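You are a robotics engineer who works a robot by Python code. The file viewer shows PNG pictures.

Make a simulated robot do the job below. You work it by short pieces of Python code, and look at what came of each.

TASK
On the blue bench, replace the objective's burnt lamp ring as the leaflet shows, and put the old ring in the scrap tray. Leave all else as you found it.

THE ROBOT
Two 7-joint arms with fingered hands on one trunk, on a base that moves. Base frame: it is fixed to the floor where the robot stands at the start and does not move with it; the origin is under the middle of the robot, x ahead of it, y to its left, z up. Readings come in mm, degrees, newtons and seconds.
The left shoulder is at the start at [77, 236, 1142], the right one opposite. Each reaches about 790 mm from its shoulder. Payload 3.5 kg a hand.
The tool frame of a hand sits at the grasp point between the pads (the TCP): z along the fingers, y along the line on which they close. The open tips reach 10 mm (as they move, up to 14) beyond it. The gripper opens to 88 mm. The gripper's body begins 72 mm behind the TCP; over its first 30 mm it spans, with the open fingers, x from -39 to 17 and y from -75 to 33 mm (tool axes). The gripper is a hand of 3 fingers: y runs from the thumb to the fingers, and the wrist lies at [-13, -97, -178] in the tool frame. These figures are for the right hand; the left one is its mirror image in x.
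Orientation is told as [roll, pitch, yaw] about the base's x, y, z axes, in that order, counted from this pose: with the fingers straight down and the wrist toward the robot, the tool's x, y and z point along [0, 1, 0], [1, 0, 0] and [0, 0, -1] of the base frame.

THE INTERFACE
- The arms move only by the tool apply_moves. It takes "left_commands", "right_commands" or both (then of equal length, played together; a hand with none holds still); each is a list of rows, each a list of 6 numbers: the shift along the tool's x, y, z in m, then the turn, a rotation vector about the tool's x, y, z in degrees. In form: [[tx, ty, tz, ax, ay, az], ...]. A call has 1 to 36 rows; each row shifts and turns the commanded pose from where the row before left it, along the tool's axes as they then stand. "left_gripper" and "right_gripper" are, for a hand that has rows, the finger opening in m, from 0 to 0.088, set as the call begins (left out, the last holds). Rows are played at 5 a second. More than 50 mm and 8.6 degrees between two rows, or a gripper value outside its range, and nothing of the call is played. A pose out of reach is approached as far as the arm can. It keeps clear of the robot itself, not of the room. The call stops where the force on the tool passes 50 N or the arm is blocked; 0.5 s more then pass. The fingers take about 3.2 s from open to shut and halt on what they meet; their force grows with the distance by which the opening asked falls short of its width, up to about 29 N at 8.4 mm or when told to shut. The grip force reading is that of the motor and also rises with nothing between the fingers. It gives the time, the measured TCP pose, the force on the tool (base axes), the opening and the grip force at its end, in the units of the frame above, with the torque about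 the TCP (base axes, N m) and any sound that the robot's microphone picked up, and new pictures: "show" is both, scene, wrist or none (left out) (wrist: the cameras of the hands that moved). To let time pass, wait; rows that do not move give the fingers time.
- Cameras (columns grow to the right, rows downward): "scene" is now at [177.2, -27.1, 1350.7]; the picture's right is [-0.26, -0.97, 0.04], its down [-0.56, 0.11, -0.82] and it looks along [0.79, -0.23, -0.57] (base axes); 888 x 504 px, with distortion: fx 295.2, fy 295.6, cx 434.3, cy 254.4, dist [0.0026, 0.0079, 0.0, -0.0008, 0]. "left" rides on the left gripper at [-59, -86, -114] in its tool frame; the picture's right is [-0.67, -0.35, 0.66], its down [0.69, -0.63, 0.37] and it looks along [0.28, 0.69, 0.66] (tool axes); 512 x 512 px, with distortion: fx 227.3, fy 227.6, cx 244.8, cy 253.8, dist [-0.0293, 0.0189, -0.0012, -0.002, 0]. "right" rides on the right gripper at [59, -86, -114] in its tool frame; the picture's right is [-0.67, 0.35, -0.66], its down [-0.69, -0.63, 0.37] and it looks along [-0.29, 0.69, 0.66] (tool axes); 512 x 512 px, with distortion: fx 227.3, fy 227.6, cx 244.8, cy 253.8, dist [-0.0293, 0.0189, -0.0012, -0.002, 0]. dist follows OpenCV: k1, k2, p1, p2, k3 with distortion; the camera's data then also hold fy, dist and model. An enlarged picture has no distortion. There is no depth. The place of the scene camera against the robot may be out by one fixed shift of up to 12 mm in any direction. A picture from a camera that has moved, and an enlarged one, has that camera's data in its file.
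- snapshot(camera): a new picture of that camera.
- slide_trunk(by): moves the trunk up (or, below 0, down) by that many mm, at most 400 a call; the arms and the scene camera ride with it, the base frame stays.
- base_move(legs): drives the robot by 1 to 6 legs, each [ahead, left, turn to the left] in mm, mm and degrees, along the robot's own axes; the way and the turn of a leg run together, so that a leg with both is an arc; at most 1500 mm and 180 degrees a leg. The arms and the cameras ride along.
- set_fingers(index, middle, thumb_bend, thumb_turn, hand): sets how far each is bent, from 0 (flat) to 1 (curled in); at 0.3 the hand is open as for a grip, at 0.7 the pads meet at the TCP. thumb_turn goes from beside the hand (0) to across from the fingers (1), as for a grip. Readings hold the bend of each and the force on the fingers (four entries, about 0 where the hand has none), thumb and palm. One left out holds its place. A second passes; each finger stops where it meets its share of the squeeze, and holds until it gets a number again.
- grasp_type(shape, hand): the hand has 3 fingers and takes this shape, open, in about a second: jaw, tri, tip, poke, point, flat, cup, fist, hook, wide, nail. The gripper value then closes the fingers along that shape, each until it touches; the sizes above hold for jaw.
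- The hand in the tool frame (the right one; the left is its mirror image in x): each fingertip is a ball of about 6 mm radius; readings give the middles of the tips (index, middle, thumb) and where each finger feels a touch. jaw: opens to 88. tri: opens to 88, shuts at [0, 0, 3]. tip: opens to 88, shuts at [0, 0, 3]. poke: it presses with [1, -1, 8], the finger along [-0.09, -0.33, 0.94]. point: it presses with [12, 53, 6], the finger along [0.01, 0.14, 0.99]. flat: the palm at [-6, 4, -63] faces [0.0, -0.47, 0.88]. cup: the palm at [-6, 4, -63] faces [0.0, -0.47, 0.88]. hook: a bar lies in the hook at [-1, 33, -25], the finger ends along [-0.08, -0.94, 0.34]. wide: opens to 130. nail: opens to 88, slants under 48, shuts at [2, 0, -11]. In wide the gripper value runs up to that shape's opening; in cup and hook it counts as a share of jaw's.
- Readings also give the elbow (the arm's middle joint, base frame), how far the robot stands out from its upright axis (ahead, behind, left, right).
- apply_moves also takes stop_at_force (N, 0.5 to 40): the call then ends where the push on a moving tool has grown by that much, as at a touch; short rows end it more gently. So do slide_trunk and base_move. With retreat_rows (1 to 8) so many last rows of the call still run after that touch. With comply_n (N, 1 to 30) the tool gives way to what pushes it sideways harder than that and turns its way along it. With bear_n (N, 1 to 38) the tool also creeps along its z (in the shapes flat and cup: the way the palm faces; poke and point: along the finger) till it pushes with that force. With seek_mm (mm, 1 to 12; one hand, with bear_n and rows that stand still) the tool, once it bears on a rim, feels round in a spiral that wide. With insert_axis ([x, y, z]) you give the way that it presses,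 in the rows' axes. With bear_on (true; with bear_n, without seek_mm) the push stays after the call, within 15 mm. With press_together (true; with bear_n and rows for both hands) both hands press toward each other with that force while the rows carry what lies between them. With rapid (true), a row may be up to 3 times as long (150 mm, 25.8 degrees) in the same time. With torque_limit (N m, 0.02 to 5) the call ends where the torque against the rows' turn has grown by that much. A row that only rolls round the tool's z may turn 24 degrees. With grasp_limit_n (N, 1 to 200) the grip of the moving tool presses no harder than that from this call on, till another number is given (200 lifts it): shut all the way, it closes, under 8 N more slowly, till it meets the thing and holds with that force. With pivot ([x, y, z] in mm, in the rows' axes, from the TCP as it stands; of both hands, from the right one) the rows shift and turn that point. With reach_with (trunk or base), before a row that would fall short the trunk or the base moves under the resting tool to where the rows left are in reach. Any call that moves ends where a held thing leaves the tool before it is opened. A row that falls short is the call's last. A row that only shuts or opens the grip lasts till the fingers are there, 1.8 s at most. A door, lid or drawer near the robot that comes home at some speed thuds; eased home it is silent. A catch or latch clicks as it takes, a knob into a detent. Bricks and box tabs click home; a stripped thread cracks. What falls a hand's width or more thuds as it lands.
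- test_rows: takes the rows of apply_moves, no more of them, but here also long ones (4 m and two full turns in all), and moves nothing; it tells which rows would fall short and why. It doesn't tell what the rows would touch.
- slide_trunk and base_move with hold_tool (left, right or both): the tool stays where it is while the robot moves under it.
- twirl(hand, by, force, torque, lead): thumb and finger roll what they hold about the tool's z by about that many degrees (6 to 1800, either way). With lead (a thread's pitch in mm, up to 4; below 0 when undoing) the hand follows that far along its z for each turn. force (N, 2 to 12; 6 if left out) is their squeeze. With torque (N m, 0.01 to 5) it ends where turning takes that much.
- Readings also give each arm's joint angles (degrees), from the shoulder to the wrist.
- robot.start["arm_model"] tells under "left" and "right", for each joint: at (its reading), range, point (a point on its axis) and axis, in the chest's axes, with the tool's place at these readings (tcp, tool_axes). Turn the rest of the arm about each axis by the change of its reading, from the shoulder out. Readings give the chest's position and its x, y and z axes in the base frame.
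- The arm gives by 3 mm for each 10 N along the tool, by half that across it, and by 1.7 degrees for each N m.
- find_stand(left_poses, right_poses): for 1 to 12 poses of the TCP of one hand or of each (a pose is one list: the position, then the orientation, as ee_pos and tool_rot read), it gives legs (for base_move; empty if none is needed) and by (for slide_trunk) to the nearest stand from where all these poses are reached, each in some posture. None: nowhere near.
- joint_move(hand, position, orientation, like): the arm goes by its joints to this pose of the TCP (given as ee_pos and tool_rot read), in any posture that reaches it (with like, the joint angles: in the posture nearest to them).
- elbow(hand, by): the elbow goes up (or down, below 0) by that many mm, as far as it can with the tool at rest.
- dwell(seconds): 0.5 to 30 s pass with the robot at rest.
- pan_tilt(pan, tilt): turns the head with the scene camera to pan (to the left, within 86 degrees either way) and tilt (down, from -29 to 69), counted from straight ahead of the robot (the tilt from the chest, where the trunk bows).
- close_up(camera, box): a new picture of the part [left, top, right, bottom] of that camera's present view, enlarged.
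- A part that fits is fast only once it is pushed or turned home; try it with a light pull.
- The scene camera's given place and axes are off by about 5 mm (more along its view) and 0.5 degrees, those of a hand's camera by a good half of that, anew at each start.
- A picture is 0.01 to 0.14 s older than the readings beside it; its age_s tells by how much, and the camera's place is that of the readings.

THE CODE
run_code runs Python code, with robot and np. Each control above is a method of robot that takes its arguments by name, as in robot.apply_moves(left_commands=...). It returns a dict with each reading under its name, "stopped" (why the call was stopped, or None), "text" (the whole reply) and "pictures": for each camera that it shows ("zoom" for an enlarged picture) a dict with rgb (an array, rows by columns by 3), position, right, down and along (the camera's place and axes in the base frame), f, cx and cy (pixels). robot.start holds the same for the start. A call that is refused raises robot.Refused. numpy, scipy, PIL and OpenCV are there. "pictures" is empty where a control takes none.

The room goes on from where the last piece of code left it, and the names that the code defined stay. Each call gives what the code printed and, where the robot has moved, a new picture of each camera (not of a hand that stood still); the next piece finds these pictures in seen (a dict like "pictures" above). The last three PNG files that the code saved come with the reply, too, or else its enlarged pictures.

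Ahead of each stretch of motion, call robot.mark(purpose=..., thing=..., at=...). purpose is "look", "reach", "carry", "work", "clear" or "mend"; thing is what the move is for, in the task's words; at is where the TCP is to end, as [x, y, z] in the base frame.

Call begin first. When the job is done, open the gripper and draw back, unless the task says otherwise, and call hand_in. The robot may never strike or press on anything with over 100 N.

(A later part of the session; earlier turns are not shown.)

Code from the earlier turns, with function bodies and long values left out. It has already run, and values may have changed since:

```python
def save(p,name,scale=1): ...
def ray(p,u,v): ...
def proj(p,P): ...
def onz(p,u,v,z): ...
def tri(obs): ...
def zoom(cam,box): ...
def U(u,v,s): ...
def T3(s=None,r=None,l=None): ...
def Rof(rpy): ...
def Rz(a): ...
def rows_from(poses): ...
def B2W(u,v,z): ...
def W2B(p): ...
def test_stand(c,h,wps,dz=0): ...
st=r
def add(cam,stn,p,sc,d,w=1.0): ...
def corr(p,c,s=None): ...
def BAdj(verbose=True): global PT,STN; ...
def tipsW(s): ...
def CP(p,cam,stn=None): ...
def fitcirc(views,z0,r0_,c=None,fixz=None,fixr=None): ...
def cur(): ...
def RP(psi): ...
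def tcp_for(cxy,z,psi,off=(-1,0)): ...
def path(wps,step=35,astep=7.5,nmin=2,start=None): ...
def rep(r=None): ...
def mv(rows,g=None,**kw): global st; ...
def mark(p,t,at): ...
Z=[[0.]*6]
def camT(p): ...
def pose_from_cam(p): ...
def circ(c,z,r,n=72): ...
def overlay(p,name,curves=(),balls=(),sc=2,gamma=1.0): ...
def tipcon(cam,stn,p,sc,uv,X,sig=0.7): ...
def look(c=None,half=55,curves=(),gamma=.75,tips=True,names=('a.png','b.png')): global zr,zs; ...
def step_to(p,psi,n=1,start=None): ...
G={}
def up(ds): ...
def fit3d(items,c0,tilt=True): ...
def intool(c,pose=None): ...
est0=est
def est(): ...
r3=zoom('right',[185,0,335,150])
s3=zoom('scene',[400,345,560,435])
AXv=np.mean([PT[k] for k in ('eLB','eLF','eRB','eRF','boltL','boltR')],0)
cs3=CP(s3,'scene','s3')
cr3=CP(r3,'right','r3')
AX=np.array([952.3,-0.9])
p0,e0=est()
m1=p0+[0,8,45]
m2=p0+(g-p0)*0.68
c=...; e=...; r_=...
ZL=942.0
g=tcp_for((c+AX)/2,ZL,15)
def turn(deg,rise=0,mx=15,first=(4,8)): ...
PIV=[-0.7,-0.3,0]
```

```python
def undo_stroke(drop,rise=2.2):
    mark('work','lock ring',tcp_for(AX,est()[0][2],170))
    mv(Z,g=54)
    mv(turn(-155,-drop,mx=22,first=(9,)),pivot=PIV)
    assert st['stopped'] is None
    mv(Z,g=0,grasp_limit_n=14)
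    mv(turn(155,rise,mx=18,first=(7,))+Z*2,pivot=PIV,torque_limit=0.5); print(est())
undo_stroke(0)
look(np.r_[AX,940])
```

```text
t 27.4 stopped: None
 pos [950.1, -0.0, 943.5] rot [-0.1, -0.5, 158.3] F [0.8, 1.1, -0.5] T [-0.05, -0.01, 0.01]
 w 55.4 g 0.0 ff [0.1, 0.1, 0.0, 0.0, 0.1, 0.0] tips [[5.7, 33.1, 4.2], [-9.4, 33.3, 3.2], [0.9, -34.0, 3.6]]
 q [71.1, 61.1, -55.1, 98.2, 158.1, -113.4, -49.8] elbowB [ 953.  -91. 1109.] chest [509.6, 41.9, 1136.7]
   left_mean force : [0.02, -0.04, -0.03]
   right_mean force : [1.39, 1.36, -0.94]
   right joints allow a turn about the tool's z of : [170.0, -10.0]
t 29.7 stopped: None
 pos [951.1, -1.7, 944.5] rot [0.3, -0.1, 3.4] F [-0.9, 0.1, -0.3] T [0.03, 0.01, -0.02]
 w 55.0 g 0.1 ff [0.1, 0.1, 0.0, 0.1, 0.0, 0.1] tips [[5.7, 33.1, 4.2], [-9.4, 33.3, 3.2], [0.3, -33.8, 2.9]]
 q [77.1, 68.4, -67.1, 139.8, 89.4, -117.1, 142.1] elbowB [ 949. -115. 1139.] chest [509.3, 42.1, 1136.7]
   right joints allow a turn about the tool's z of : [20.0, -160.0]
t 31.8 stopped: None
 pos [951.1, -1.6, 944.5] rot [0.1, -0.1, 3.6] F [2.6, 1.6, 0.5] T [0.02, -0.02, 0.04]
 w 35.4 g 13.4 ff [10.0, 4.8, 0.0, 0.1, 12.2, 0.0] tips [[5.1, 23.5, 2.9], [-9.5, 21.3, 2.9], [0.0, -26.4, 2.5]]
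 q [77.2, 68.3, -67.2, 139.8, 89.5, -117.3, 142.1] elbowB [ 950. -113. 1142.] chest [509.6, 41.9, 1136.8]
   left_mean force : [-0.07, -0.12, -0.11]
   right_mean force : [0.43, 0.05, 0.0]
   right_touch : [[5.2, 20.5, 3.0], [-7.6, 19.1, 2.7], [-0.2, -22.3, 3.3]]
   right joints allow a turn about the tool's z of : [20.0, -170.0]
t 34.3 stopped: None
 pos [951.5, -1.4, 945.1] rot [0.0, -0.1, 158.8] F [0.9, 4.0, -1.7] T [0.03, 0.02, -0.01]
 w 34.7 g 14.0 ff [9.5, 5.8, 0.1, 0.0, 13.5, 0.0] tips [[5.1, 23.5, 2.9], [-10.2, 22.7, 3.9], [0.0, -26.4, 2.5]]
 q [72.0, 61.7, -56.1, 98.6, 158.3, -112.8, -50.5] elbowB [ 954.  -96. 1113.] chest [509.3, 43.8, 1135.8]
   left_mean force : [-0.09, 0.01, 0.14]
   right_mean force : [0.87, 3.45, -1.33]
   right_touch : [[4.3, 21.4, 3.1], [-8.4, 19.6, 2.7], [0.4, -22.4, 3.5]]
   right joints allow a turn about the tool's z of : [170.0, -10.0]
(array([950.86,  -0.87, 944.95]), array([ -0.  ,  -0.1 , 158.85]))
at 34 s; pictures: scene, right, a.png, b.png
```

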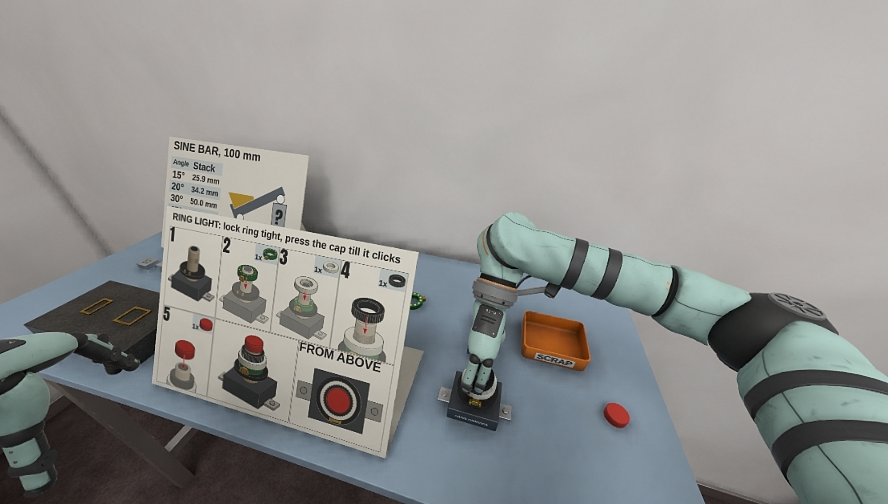

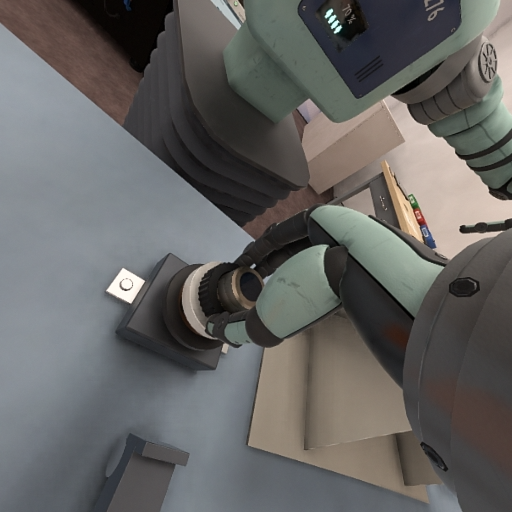

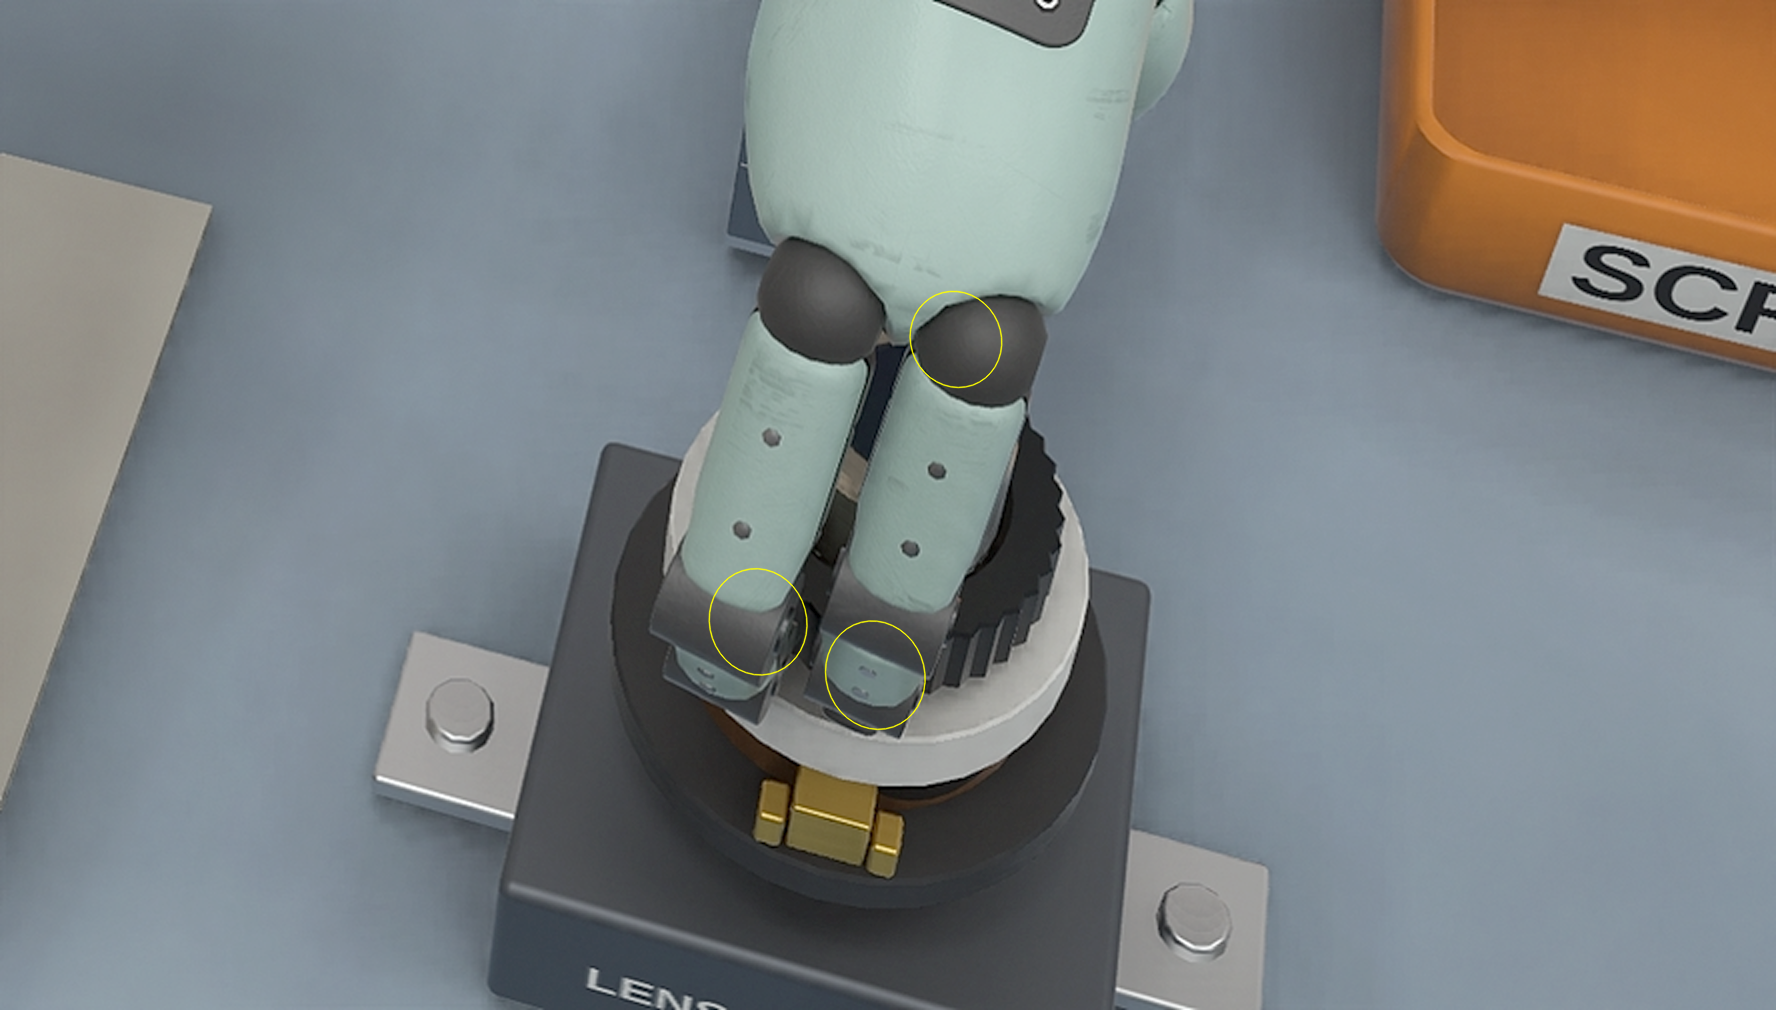

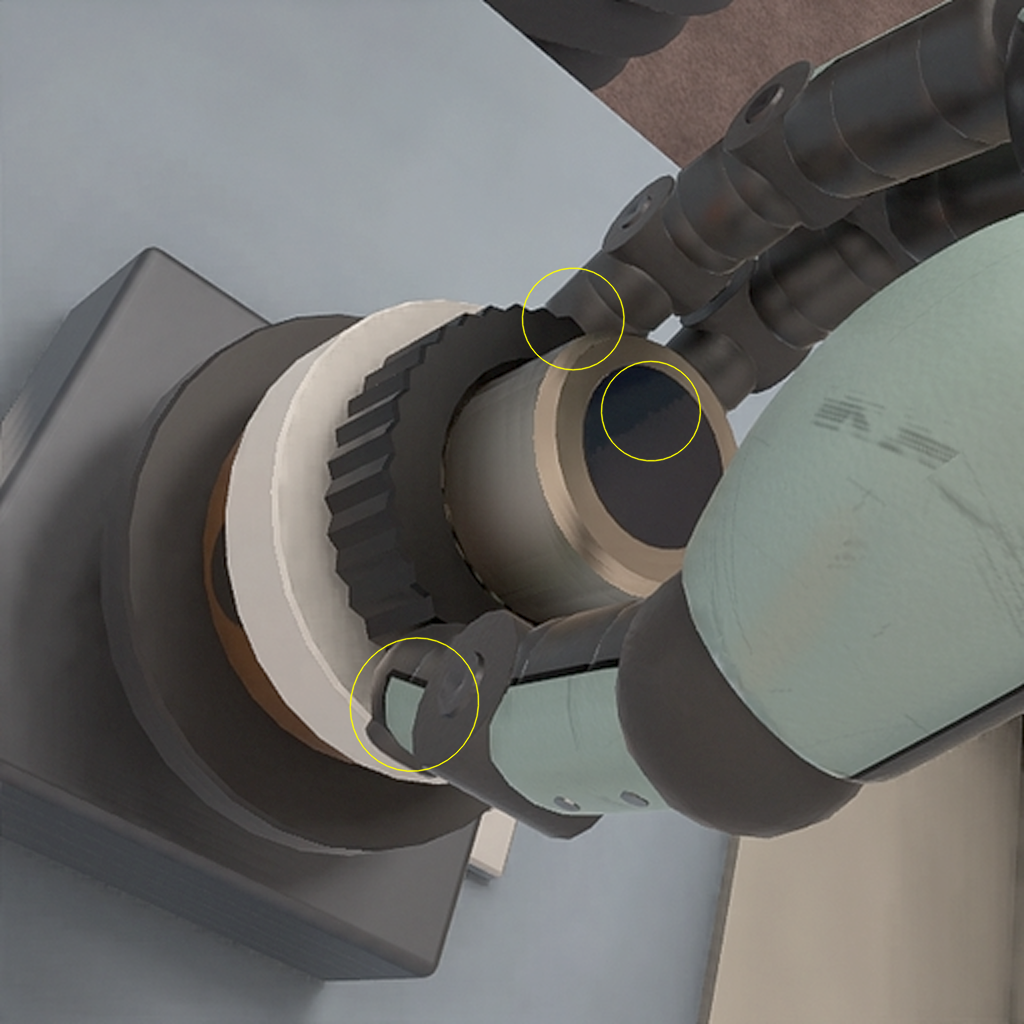

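```python
mv(up([1.5]*4),stop_at_force=3); print(est())
```

```text
t 35.5 stopped: stopped in row 3 (right hand): the force on the tool changed by as much as was asked; the commanded pose now lies on the row's line, as far along as the tool got
 pos [951.4, -1.6, 945.1] rot [0.1, -0.3, 158.9] F [0.2, 4.6, -2.4] T [0.01, -0.02, 0.01]
 w 34.3 g 14.1 ff [9.5, 5.8, 0.0, 0.0, 13.3, 0.0] tips [[5.1, 23.5, 2.9], [-10.2, 22.7, 3.9], [0.0, -26.4, 2.5]]
 q [72.1, 61.7, -56.2, 98.6, 158.5, -113.0, -50.5] elbowB [ 954.  -96. 1113.] chest [509.7, 44.0, 1135.8]
   right_touch : [[3.8, 19.2, 3.2], [-8.4, 19.0, 3.4], [-0.4, -22.5, 2.3]]
   right joints allow a turn about the tool's z of : [170.0, -10.0]
   stopped in row 3 (right hand) : the force on the tool changed by as much as was asked; the commanded pose now lies on the row's line, as far along as the tool got
(array([951.39,  -1.03, 945.01]), array([  0.07,  -0.26, 158.9 ]))
at 35 s; pictures: scene
```

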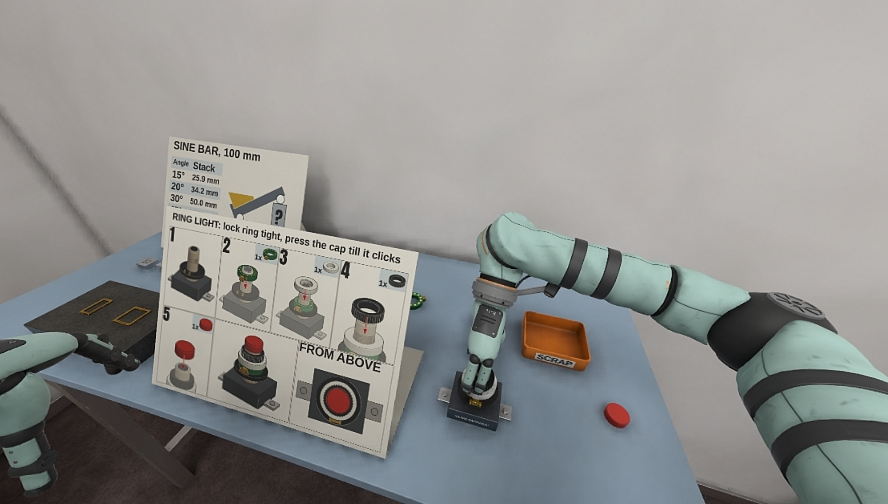

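```python
def undo_stroke(drop,rise=3.4):
    mark('work','lock ring',tcp_for(AX,est()[0][2],170))
    mv(Z,g=53)
    mv(turn(-155,-drop,mx=22,first=(9,)),pivot=PIV)
    assert st['stopped'] is None
    mv(Z,g=0,grasp_limit_n=14); z0=est()[0][2]
    mv(turn(155,rise,mx=18,first=(7,))+Z*2,pivot=PIV,torque_limit=0.5); print(est(),'rose',est()[0][2]-z0)
undo_stroke(3.0)
look(np.r_[AX,940])
```

```text
t 37.5 stopped: None
 pos [952.3, -0.7, 944.6] rot [0.2, -0.3, 159.1] F [0.4, 0.2, -0.3] T [0.03, -0.04, 0.02]
 w 53.8 g 0.0 ff [0.0, 0.0, 0.1, 0.1, 0.0, 0.0] tips [[5.5, 32.2, 3.2], [-9.0, 31.7, 4.2], [-0.2, -34.1, 2.4]]
 q [72.1, 61.4, -56.3, 98.2, 158.6, -113.3, -50.6] elbowB [ 958.  -96. 1111.] chest [508.7, 41.7, 1137.3]
   left_mean force : [-0.01, 0.08, 0.15]
   right_mean force : [0.11, 0.73, 0.17]
   right joints allow a turn about the tool's z of : [170.0, -10.0]
t 39.8 stopped: None
 pos [950.4, -0.9, 942.0] rot [0.3, -0.1, 3.3] F [-0.3, 0.0, 0.5] T [0.02, 0.03, 0.01]
 w 53.8 g 0.1 ff [0.1, 0.0, 0.0, 0.0, 0.0, 0.1] tips [[5.5, 32.2, 3.2], [-9.0, 31.7, 4.2], [0.3, -33.5, 3.1]]
 q [77.7, 68.3, -68.4, 140.1, 88.8, -116.9, 142.9] elbowB [ 951. -117. 1144.] chest [508.3, 41.9, 1137.3]
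   right joints allow a turn about the tool's z of : [20.0, -170.0]
t 41.2 stopped: None
 pos [951.3, -1.9, 941.4] rot [0.1, -0.3, 3.5] F [1.8, 0.0, -0.6] T [-0.03, -0.01, -0.01]
 w 36.9 g 14.5 ff [8.8, 4.3, 0.0, 0.1, 11.7, 0.0] tips [[6.8, 24.6, 3.1], [-9.1, 24.1, 3.0], [0.2, -25.1, 1.6]]
 q [77.7, 68.4, -68.3, 140.0, 88.9, -116.9, 142.5] elbowB [ 951. -117. 1144.] chest [508.9, 41.6, 1137.3]
   left_mean force : [-0.07, -0.24, 0.17]
   right_mean force : [0.86, 0.15, 0.12]
   right_touch : [[5.3, 20.5, 3.6], [-8.3, 20.3, 3.0], [0.9, -21.1, 2.4]]
   right joints allow a turn about the tool's z of : [20.0, -170.0]
t 43.9 stopped: None
 pos [950.6, -0.7, 943.4] rot [-0.3, -0.2, 158.9] F [2.2, 2.9, -6.0] T [0.07, 0.02, -0.01]
 w 35.5 g 14.2 ff [7.8, 4.2, 0.0, 0.0, 13.2, 0.1] tips [[5.3, 24.0, 2.7], [-10.3, 23.6, 2.9], [-0.3, -26.8, 0.9]]
 q [72.3, 62.0, -56.8, 98.8, 158.2, -111.9, -51.4] elbowB [ 954.  -99. 1112.] chest [511.9, 43.7, 1135.5]
   left_mean force : [-0.14, 0.12, -0.13]
   right_mean force : [2.93, 3.27, -6.01]
   right_touch : [[4.1, 20.5, 3.5], [-7.7, 18.1, 3.1], [1.5, -22.4, 2.5]]
   right joints allow a turn about the tool's z of : [170.0, -10.0]
(array([951.15,  -0.71, 943.44]), array([ -0.27,  -0.26, 158.91])) rose 2.1141520252440387
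at 44 s; pictures: scene, a.png, b.png
```

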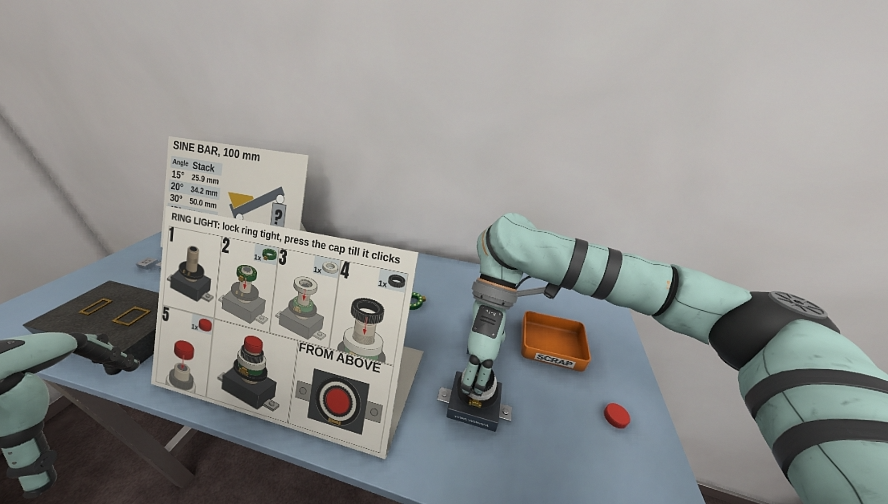

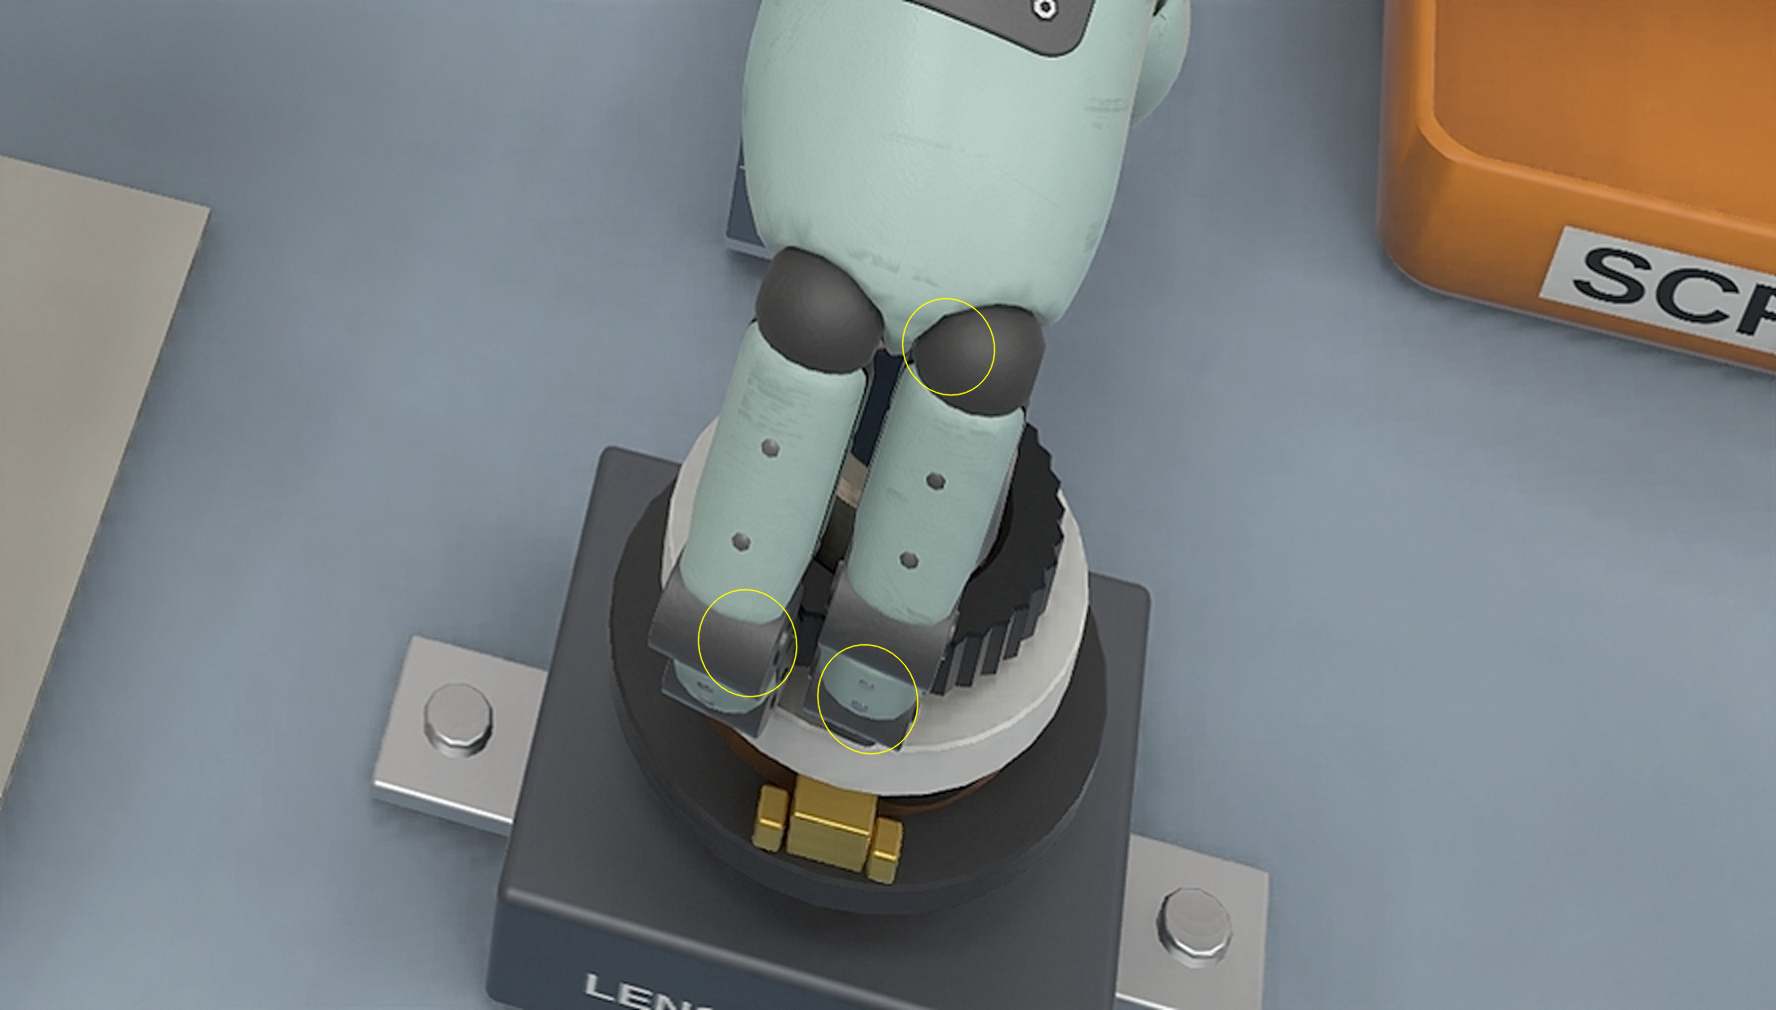

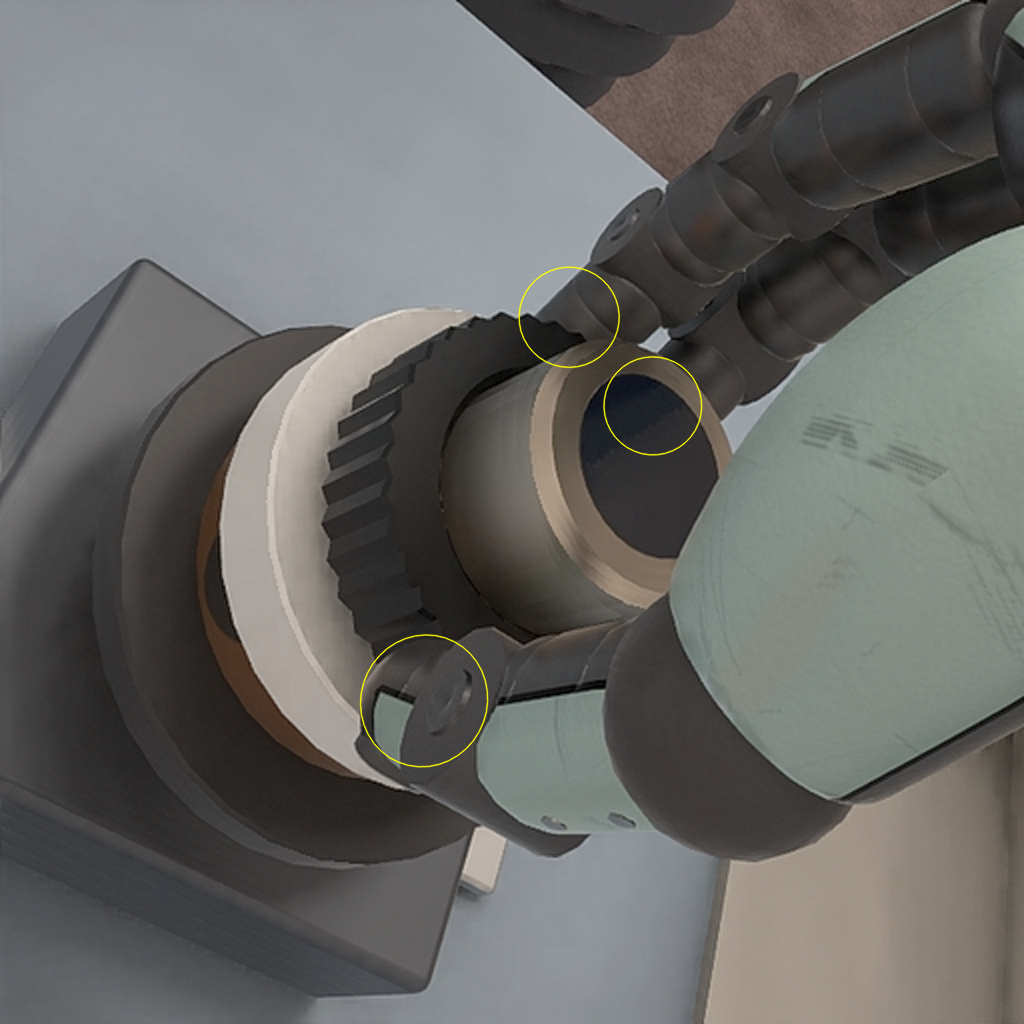

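```python
nst=3
for i in range(3):
    undo_stroke(2.2 if i else 1.8,2.8); nst+=1
    print('== stroke',nst,st['right_mean force'])
    if st['stopped'] or st['right_mean force'][2]>-1.8: break
look(np.r_[AX,940])
```

```text
t 46.3 stopped: None
 pos [950.6, -0.8, 943.0] rot [-0.4, -0.8, 159.2] F [-0.2, -0.3, -0.6] T [-0.01, 0.02, 0.0]
 w 51.5 g 0.0 ff [0.1, 0.1, 0.0, 0.1, 0.0, 0.0] tips [[4.7, 32.6, 2.9], [-10.0, 32.2, 3.0], [-0.1, -33.1, 2.4]]
 q [72.2, 61.6, -56.8, 98.0, 158.7, -112.4, -52.0] elbowB [ 953.  -93. 1112.] chest [508.6, 42.3, 1136.8]
   left_mean force : [0.0, 0.24, 0.06]
   right_mean force : [0.48, 0.78, -0.18]
   right joints allow a turn about the tool's z of : [170.0, -10.0]
t 48.7 stopped: None
 pos [952.0, -0.6, 943.3] rot [0.2, 0.0, 3.2] F [0.3, 0.4, 0.1] T [-0.02, -0.02, 0.03]
 w 51.9 g 0.1 ff [0.0, 0.1, 0.0, 0.0, 0.0, 0.0] tips [[4.7, 32.6, 2.9], [-10.0, 32.2, 3.0], [-0.1, -33.1, 2.4]]
 q [78.9, 68.7, -69.2, 139.8, 89.3, -116.1, 142.5] elbowB [ 949. -114. 1146.] chest [508.1, 42.0, 1136.9]
   right joints allow a turn about the tool's z of : [20.0, -170.0]
t 50.2 stopped: None
 pos [952.4, -0.7, 943.4] rot [0.0, 0.0, 3.4] F [1.1, 0.2, 0.4] T [-0.01, -0.02, 0.07]
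 w 35.3 g 9.8 ff [6.4, 3.6, 0.1, 0.0, 9.2, 0.0] tips [[5.0, 23.5, 4.4], [-9.1, 22.8, 3.1], [-0.5, -26.0, 2.8]]
 q [78.9, 68.7, -69.1, 139.8, 89.4, -116.1, 142.3] elbowB [ 949. -114. 1146.] chest [508.3, 42.3, 1136.9]
   left_mean force : [0.16, 0.03, -0.01]
   right_mean force : [0.33, -0.14, 0.0]
   right_touch : [[3.9, 20.9, 4.2], [-7.9, 18.6, 2.9], [0.7, -22.3, 2.0]]
   right joints allow a turn about the tool's z of : [20.0, -170.0]
t 52.6 stopped: None
 pos [951.5, -0.1, 944.7] rot [0.0, -0.3, 159.0] F [2.8, 4.3, -3.7] T [0.04, 0.0, -0.06]
 w 34.4 g 14.4 ff [8.0, 5.1, 0.1, 0.1, 14.1, 0.0] tips [[4.8, 24.6, 2.7], [-10.5, 23.4, 2.8], [-0.5, -26.0, 2.8]]
 q [73.0, 62.1, -57.5, 98.6, 158.7, -111.9, -51.7] elbowB [ 951.  -96. 1116.] chest [510.6, 44.3, 1134.3]
   left_mean force : [-0.17, -0.14, -0.09]
   right_mean force : [3.86, 4.39, -3.7]
   right_touch : [[4.7, 21.0, 3.0], [-8.4, 19.2, 2.8], [0.8, -22.2, 2.2]]
   right joints allow a turn about the tool's z of : [170.0, -10.0]
(array([951.39,  -0.31, 944.65]), array([ -0.02,  -0.35, 159.07])) rose 1.0537258506794842
== stroke 4 [3.86, 4.39, -3.7]
t 54.2 stopped: None
 pos [950.2, -1.0, 946.2] rot [0.0, -0.4, 159.0] F [-0.5, -0.1, 0.3] T [0.01, 0.01, 0.0]
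 w 53.0 g 0.1 ff [0.1, 0.0, 0.0, 0.0, 0.0, 0.0] tips [[5.5, 32.0, 3.1], [-8.9, 32.4, 4.4], [0.8, -34.3, 2.6]]
 q [73.1, 62.0, -57.7, 98.4, 158.9, -112.1, -51.6] elbowB [ 954.  -96. 1114.] chest [508.8, 42.2, 1135.9]
   left_mean force : [0.33, -0.1, -0.04]
   right_mean force : [1.18, 0.89, -0.88]
   right joints allow a turn about the tool's z of : [170.0, -10.0]
t 56.5 stopped: None
 pos [951.2, -0.5, 944.3] rot [0.2, -0.1, 3.3] F [-0.4, -0.6, -0.3] T [-0.04, 0.02, 0.0]
 w 53.1 g 0.0 ff [0.0, 0.0, 0.0, 0.0, 0.0, 0.0] tips [[5.5, 32.0, 3.1], [-8.9, 32.4, 4.4], [0.4, -34.4, 3.1]]
 q [79.5, 68.7, -69.8, 139.8, 89.1, -115.7, 142.5] elbowB [ 952. -114. 1150.] chest [508.5, 42.4, 1135.9]
   right joints allow a turn about the tool's z of : [20.0, -160.0]
t 57.8 stopped: None
 pos [951.6, -0.4, 944.3] rot [0.1, -0.1, 3.5] F [1.4, -0.7, 0.8] T [-0.03, 0.0, 0.02]
 w 37.1 g 10.0 ff [6.2, 4.2, 0.0, 0.0, 9.2, 0.1] tips [[5.0, 23.3, 2.4], [-10.7, 23.8, 2.8], [-0.1, -26.3, 2.7]]
 q [79.6, 68.7, -69.8, 139.8, 89.2, -115.7, 142.4] elbowB [ 952. -116. 1148.] chest [509.0, 42.5, 1135.9]
   left_mean force : [-0.03, -0.01, 0.0]
   right_mean force : [0.85, 0.15, 0.11]
   right_touch : [[3.6, 20.5, 2.6], [-8.4, 20.5, 2.8], [-0.6, -21.3, 2.1]]
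   right joints allow a turn about the tool's z of : [20.0, -160.0]
t 60.5 stopped: None
 pos [950.0, -2.3, 944.3] rot [0.0, -0.1, 158.4] F [1.2, 1.9, -4.7] T [-0.01, -0.02, -0.05]
 w 35.0 g 14.3 ff [6.8, 5.0, 0.0, 0.0, 11.3, 0.0] tips [[5.4, 23.4, 3.5], [-9.7, 24.0, 3.0], [-0.8, -25.6, 3.5]]
 q [73.2, 62.6, -57.9, 99.1, 158.4, -111.2, -51.5] elbowB [ 950.  -95. 1117.] chest [510.7, 42.9, 1135.9]
   left_mean force : [-0.05, 0.17, 0.05]
   right_mean force : [0.36, 1.35, -4.76]
   right_touch : [[3.6, 19.4, 4.1], [-9.4, 19.9, 2.8], [-0.9, -21.5, 2.3]]
   right joints allow a turn about the tool's z of : [170.0, -10.0]
(array([950.37,  -2.09, 945.07]), array([  0.02,  -0.14, 158.42])) rose 0.9237825728530424
== stroke 5 [0.36, 1.35, -4.76]
t 62.5 stopped: None
 pos [949.8, -1.8, 943.9] rot [0.1, 0.0, 158.3] F [0.8, -0.1, -1.6] T [0.03, 0.0, 0.01]
 w 53.6 g 0.0 ff [0.0, 0.1, 0.1, 0.0, 0.0, 0.0] tips [[5.4, 32.0, 4.0], [-9.9, 32.9, 3.6], [-0.3, -33.7, 2.2]]
 q [73.2, 62.4, -57.9, 98.8, 158.3, -111.2, -51.5] elbowB [ 954.  -97. 1115.] chest [508.1, 42.9, 1137.1]
   left_mean force : [-0.08, 0.13, 0.09]
   right_mean force : [-0.03, 0.54, -0.9]
   right joints allow a turn about the tool's z of : [170.0, -10.0]
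t 64.7 stopped: None
 pos [951.3, -1.3, 945.6] rot [0.1, -0.3, 3.5] F [0.6, 0.6, -1.5] T [-0.01, 0.0, 0.02]
 w 54.3 g 0.0 ff [0.0, 0.0, 0.0, 0.0, 0.0, 0.1] tips [[5.4, 32.0, 4.0], [-9.1, 33.2, 4.1], [-0.2, -32.8, 3.5]]
 q [79.6, 69.0, -70.0, 140.1, 88.8, -115.5, 142.4] elbowB [ 950. -115. 1153.] chest [507.7, 43.2, 1137.1]
   right joints allow a turn about the tool's z of : [20.0, -160.0]
t 66.1 stopped: None
 pos [951.8, -0.9, 945.6] rot [-0.2, -0.3, 3.7] F [1.1, 1.2, 1.1] T [0.0, 0.01, 0.04]
 w 36.4 g 13.6 ff [8.3, 5.2, 0.0, 0.0, 12.1, 0.0] tips [[4.8, 23.9, 2.8], [-8.4, 24.5, 2.4], [-0.1, -24.5, 2.5]]
 q [79.8, 68.9, -70.0, 140.0, 89.0, -115.6, 142.2] elbowB [ 950. -113. 1152.] chest [508.1, 43.2, 1137.1]
   left_mean force : [-0.17, -0.16, -0.09]
   right_mean force : [0.68, 0.46, 0.17]
   right_touch : [[3.9, 21.5, 3.6], [-7.7, 19.8, 2.9], [0.0, -21.1, 2.8]]
   right joints allow a turn about the tool's z of : [20.0, -160.0]
t 68.6 stopped: None
 pos [950.4, -1.9, 945.3] rot [-0.1, 0.1, 159.0] F [2.2, 2.5, -3.6] T [0.03, 0.02, -0.03]
 w 34.9 g 14.5 ff [7.5, 5.5, 0.1, 0.0, 13.6, 0.0] tips [[5.5, 23.0, 3.1], [-9.6, 23.8, 4.4], [-0.7, -25.9, 3.0]]
 q [73.3, 62.6, -58.0, 99.2, 158.4, -111.3, -51.8] elbowB [ 952.  -96. 1118.] chest [510.0, 44.4, 1135.7]
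   left_mean force : [-0.19, 0.26, 0.05]
   right_mean force : [2.55, 2.71, -3.0]
   right_touch : [[5.3, 20.5, 3.0], [-8.7, 19.7, 4.4], [-1.3, -21.9, 2.4]]
   right joints allow a turn about the tool's z of : [170.0, -10.0]
(array([950.27,  -1.63, 945.04]), array([ -0.1 ,   0.12, 159.01])) rose -0.26537476190878806
== stroke 6 [2.55, 2.71, -3.0]
at 69 s; pictures: scene, a.png, b.png
```

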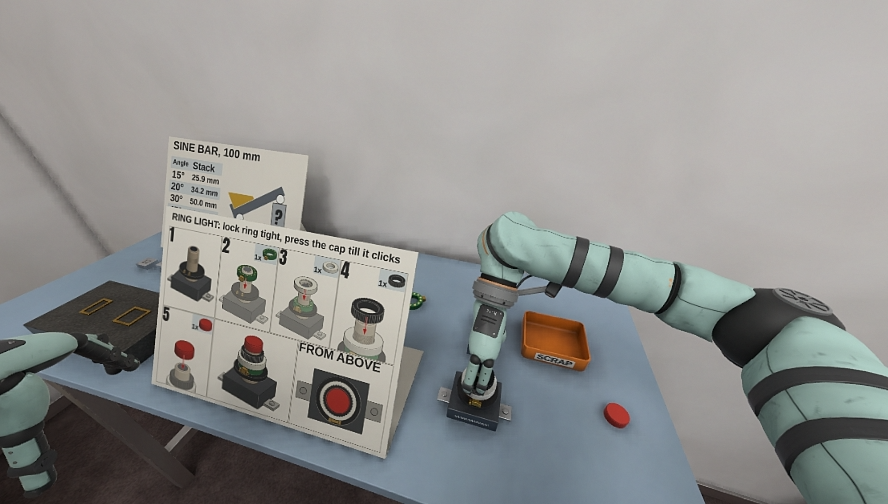

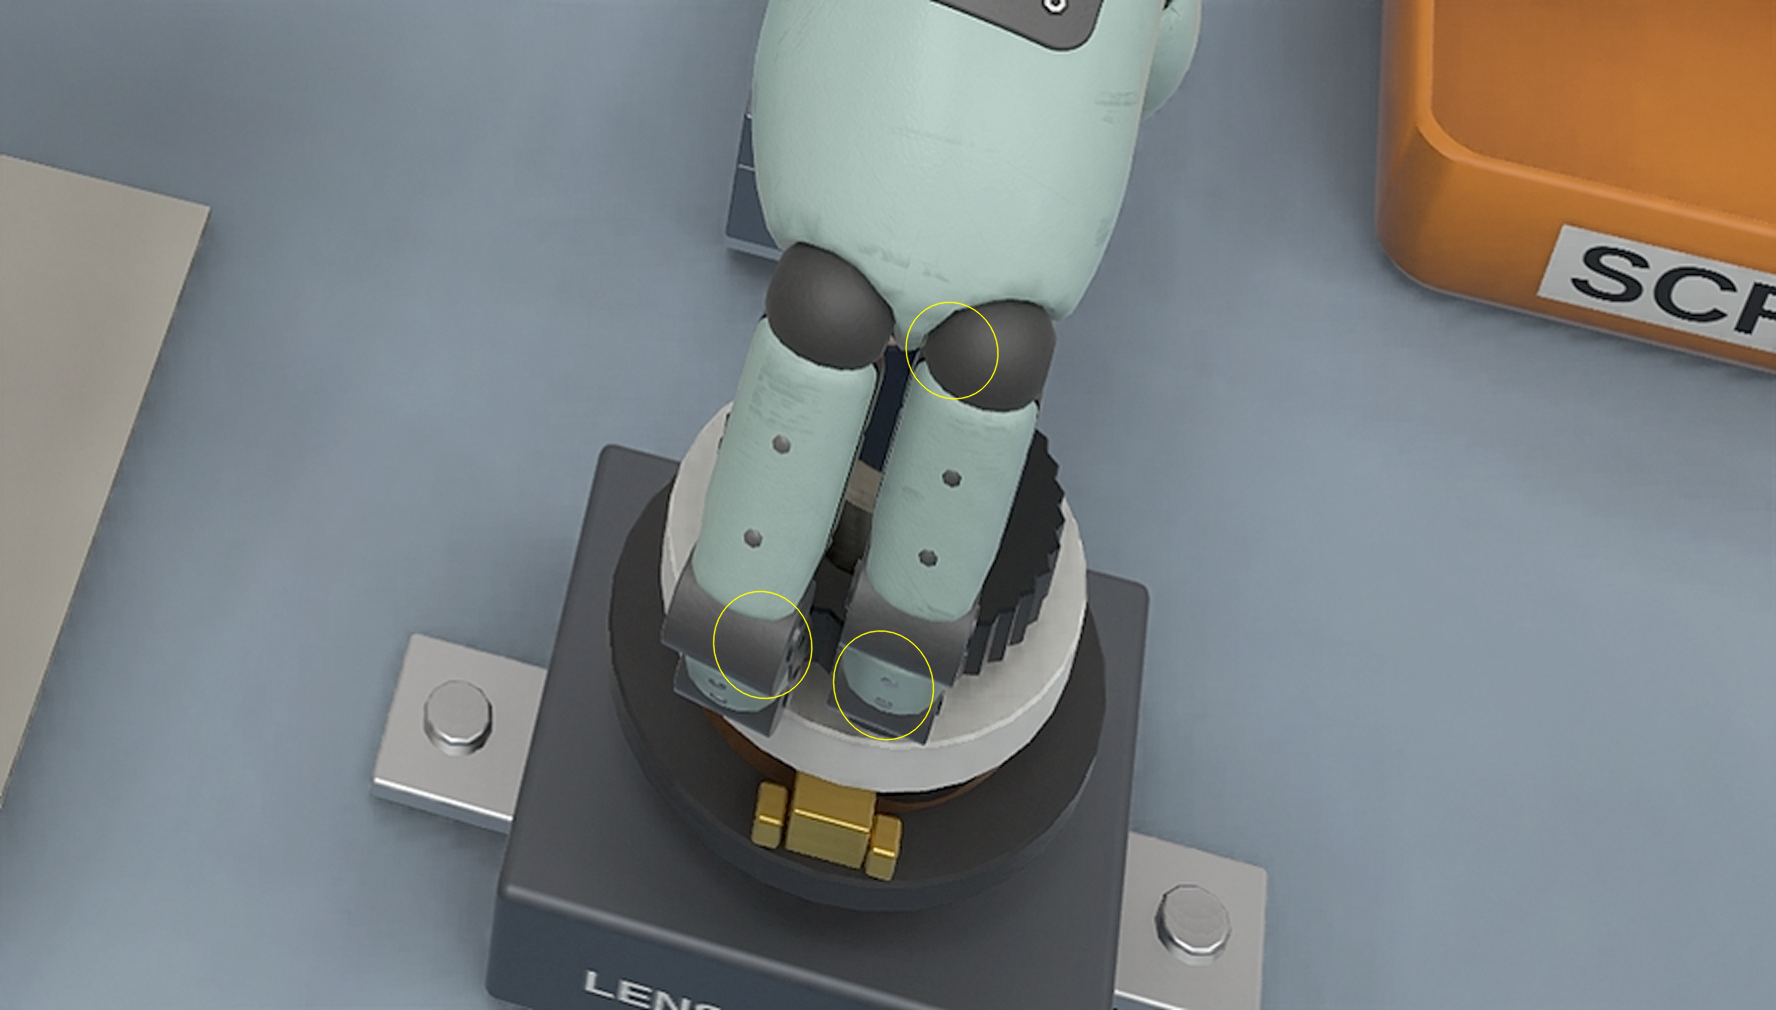

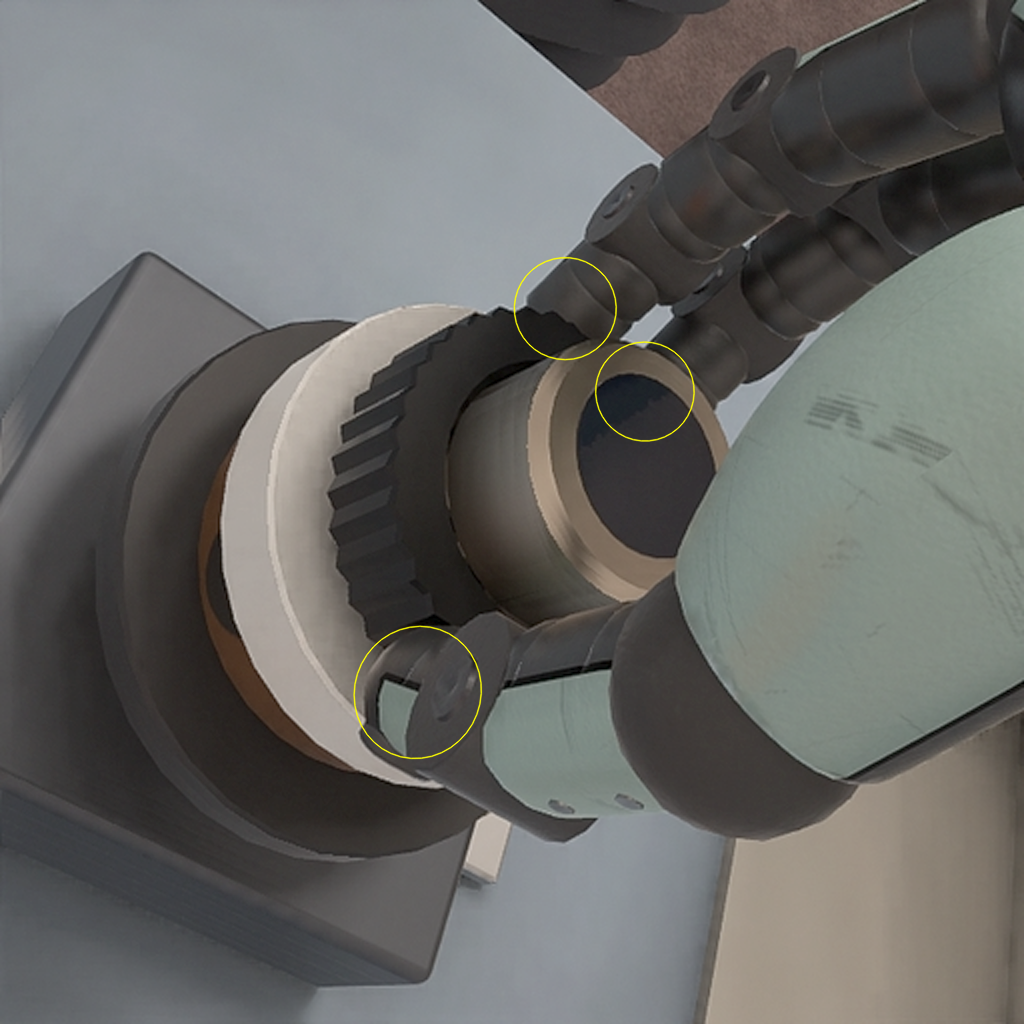

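```python
def short(): print('  t',st['clock'],st['stopped'],est()[0],'F',st.get('right_mean force',st['right_force']),'Tz',st['right_wrist_torque'][2],'w',st['right_gripper_width'],'g',st['right_grasp_force'],st.get('heard',''))
def mq(rows,g=None,**kw):
    global st
    if g is not None: kw['right_gripper']=g/1000
    st=robot.apply_moves(right_commands=rows,**kw); short(); return st
def undo_stroke(drop,rise=2.8):
    mark('work','lock ring',tcp_for(AX,est()[0][2],170))
    mq(Z*3+turn(-155,-drop,mx=22,first=(9,)),g=53,pivot=PIV)
    assert st['stopped'] is None
    mq(Z*4+turn(155,rise,mx=19,first=(7,))+Z*2,g=0,grasp_limit_n=14,pivot=PIV,torque_limit=0.5)
for i in range(2):
    undo_stroke(2.6,2.8); nst+=1
    print('== stroke',nst,st['right_mean force'])
    if st['stopped'] or st['right_mean force'][2]>-1.8: break
look(np.r_[AX,940])
```

```text
t 72.7 None [951.42  -0.19 944.48] F [-0.2, 0.9, -0.6] Tz 0.0 w 54.2 g 0.0 
  t 77.1 None [950.81  -0.59 945.88] F [2.1, 3.05, -4.71] Tz -0.06 w 34.1 g 14.0 
== stroke 7 [2.1, 3.05, -4.71]
  t 81.2 None [950.42  -0.63 945.08] F [0.5, 0.7, -0.7] Tz 0.01 w 55.8 g 0.0 
  t 85.7 None [950.13  -0.75 946.18] F [2.29, 5.31, -4.88] Tz -0.05 w 33.8 g 14.0 
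== stroke 8 [2.29, 5.31, -4.88]
at 86 s; pictures: scene, a.png, b.png
```

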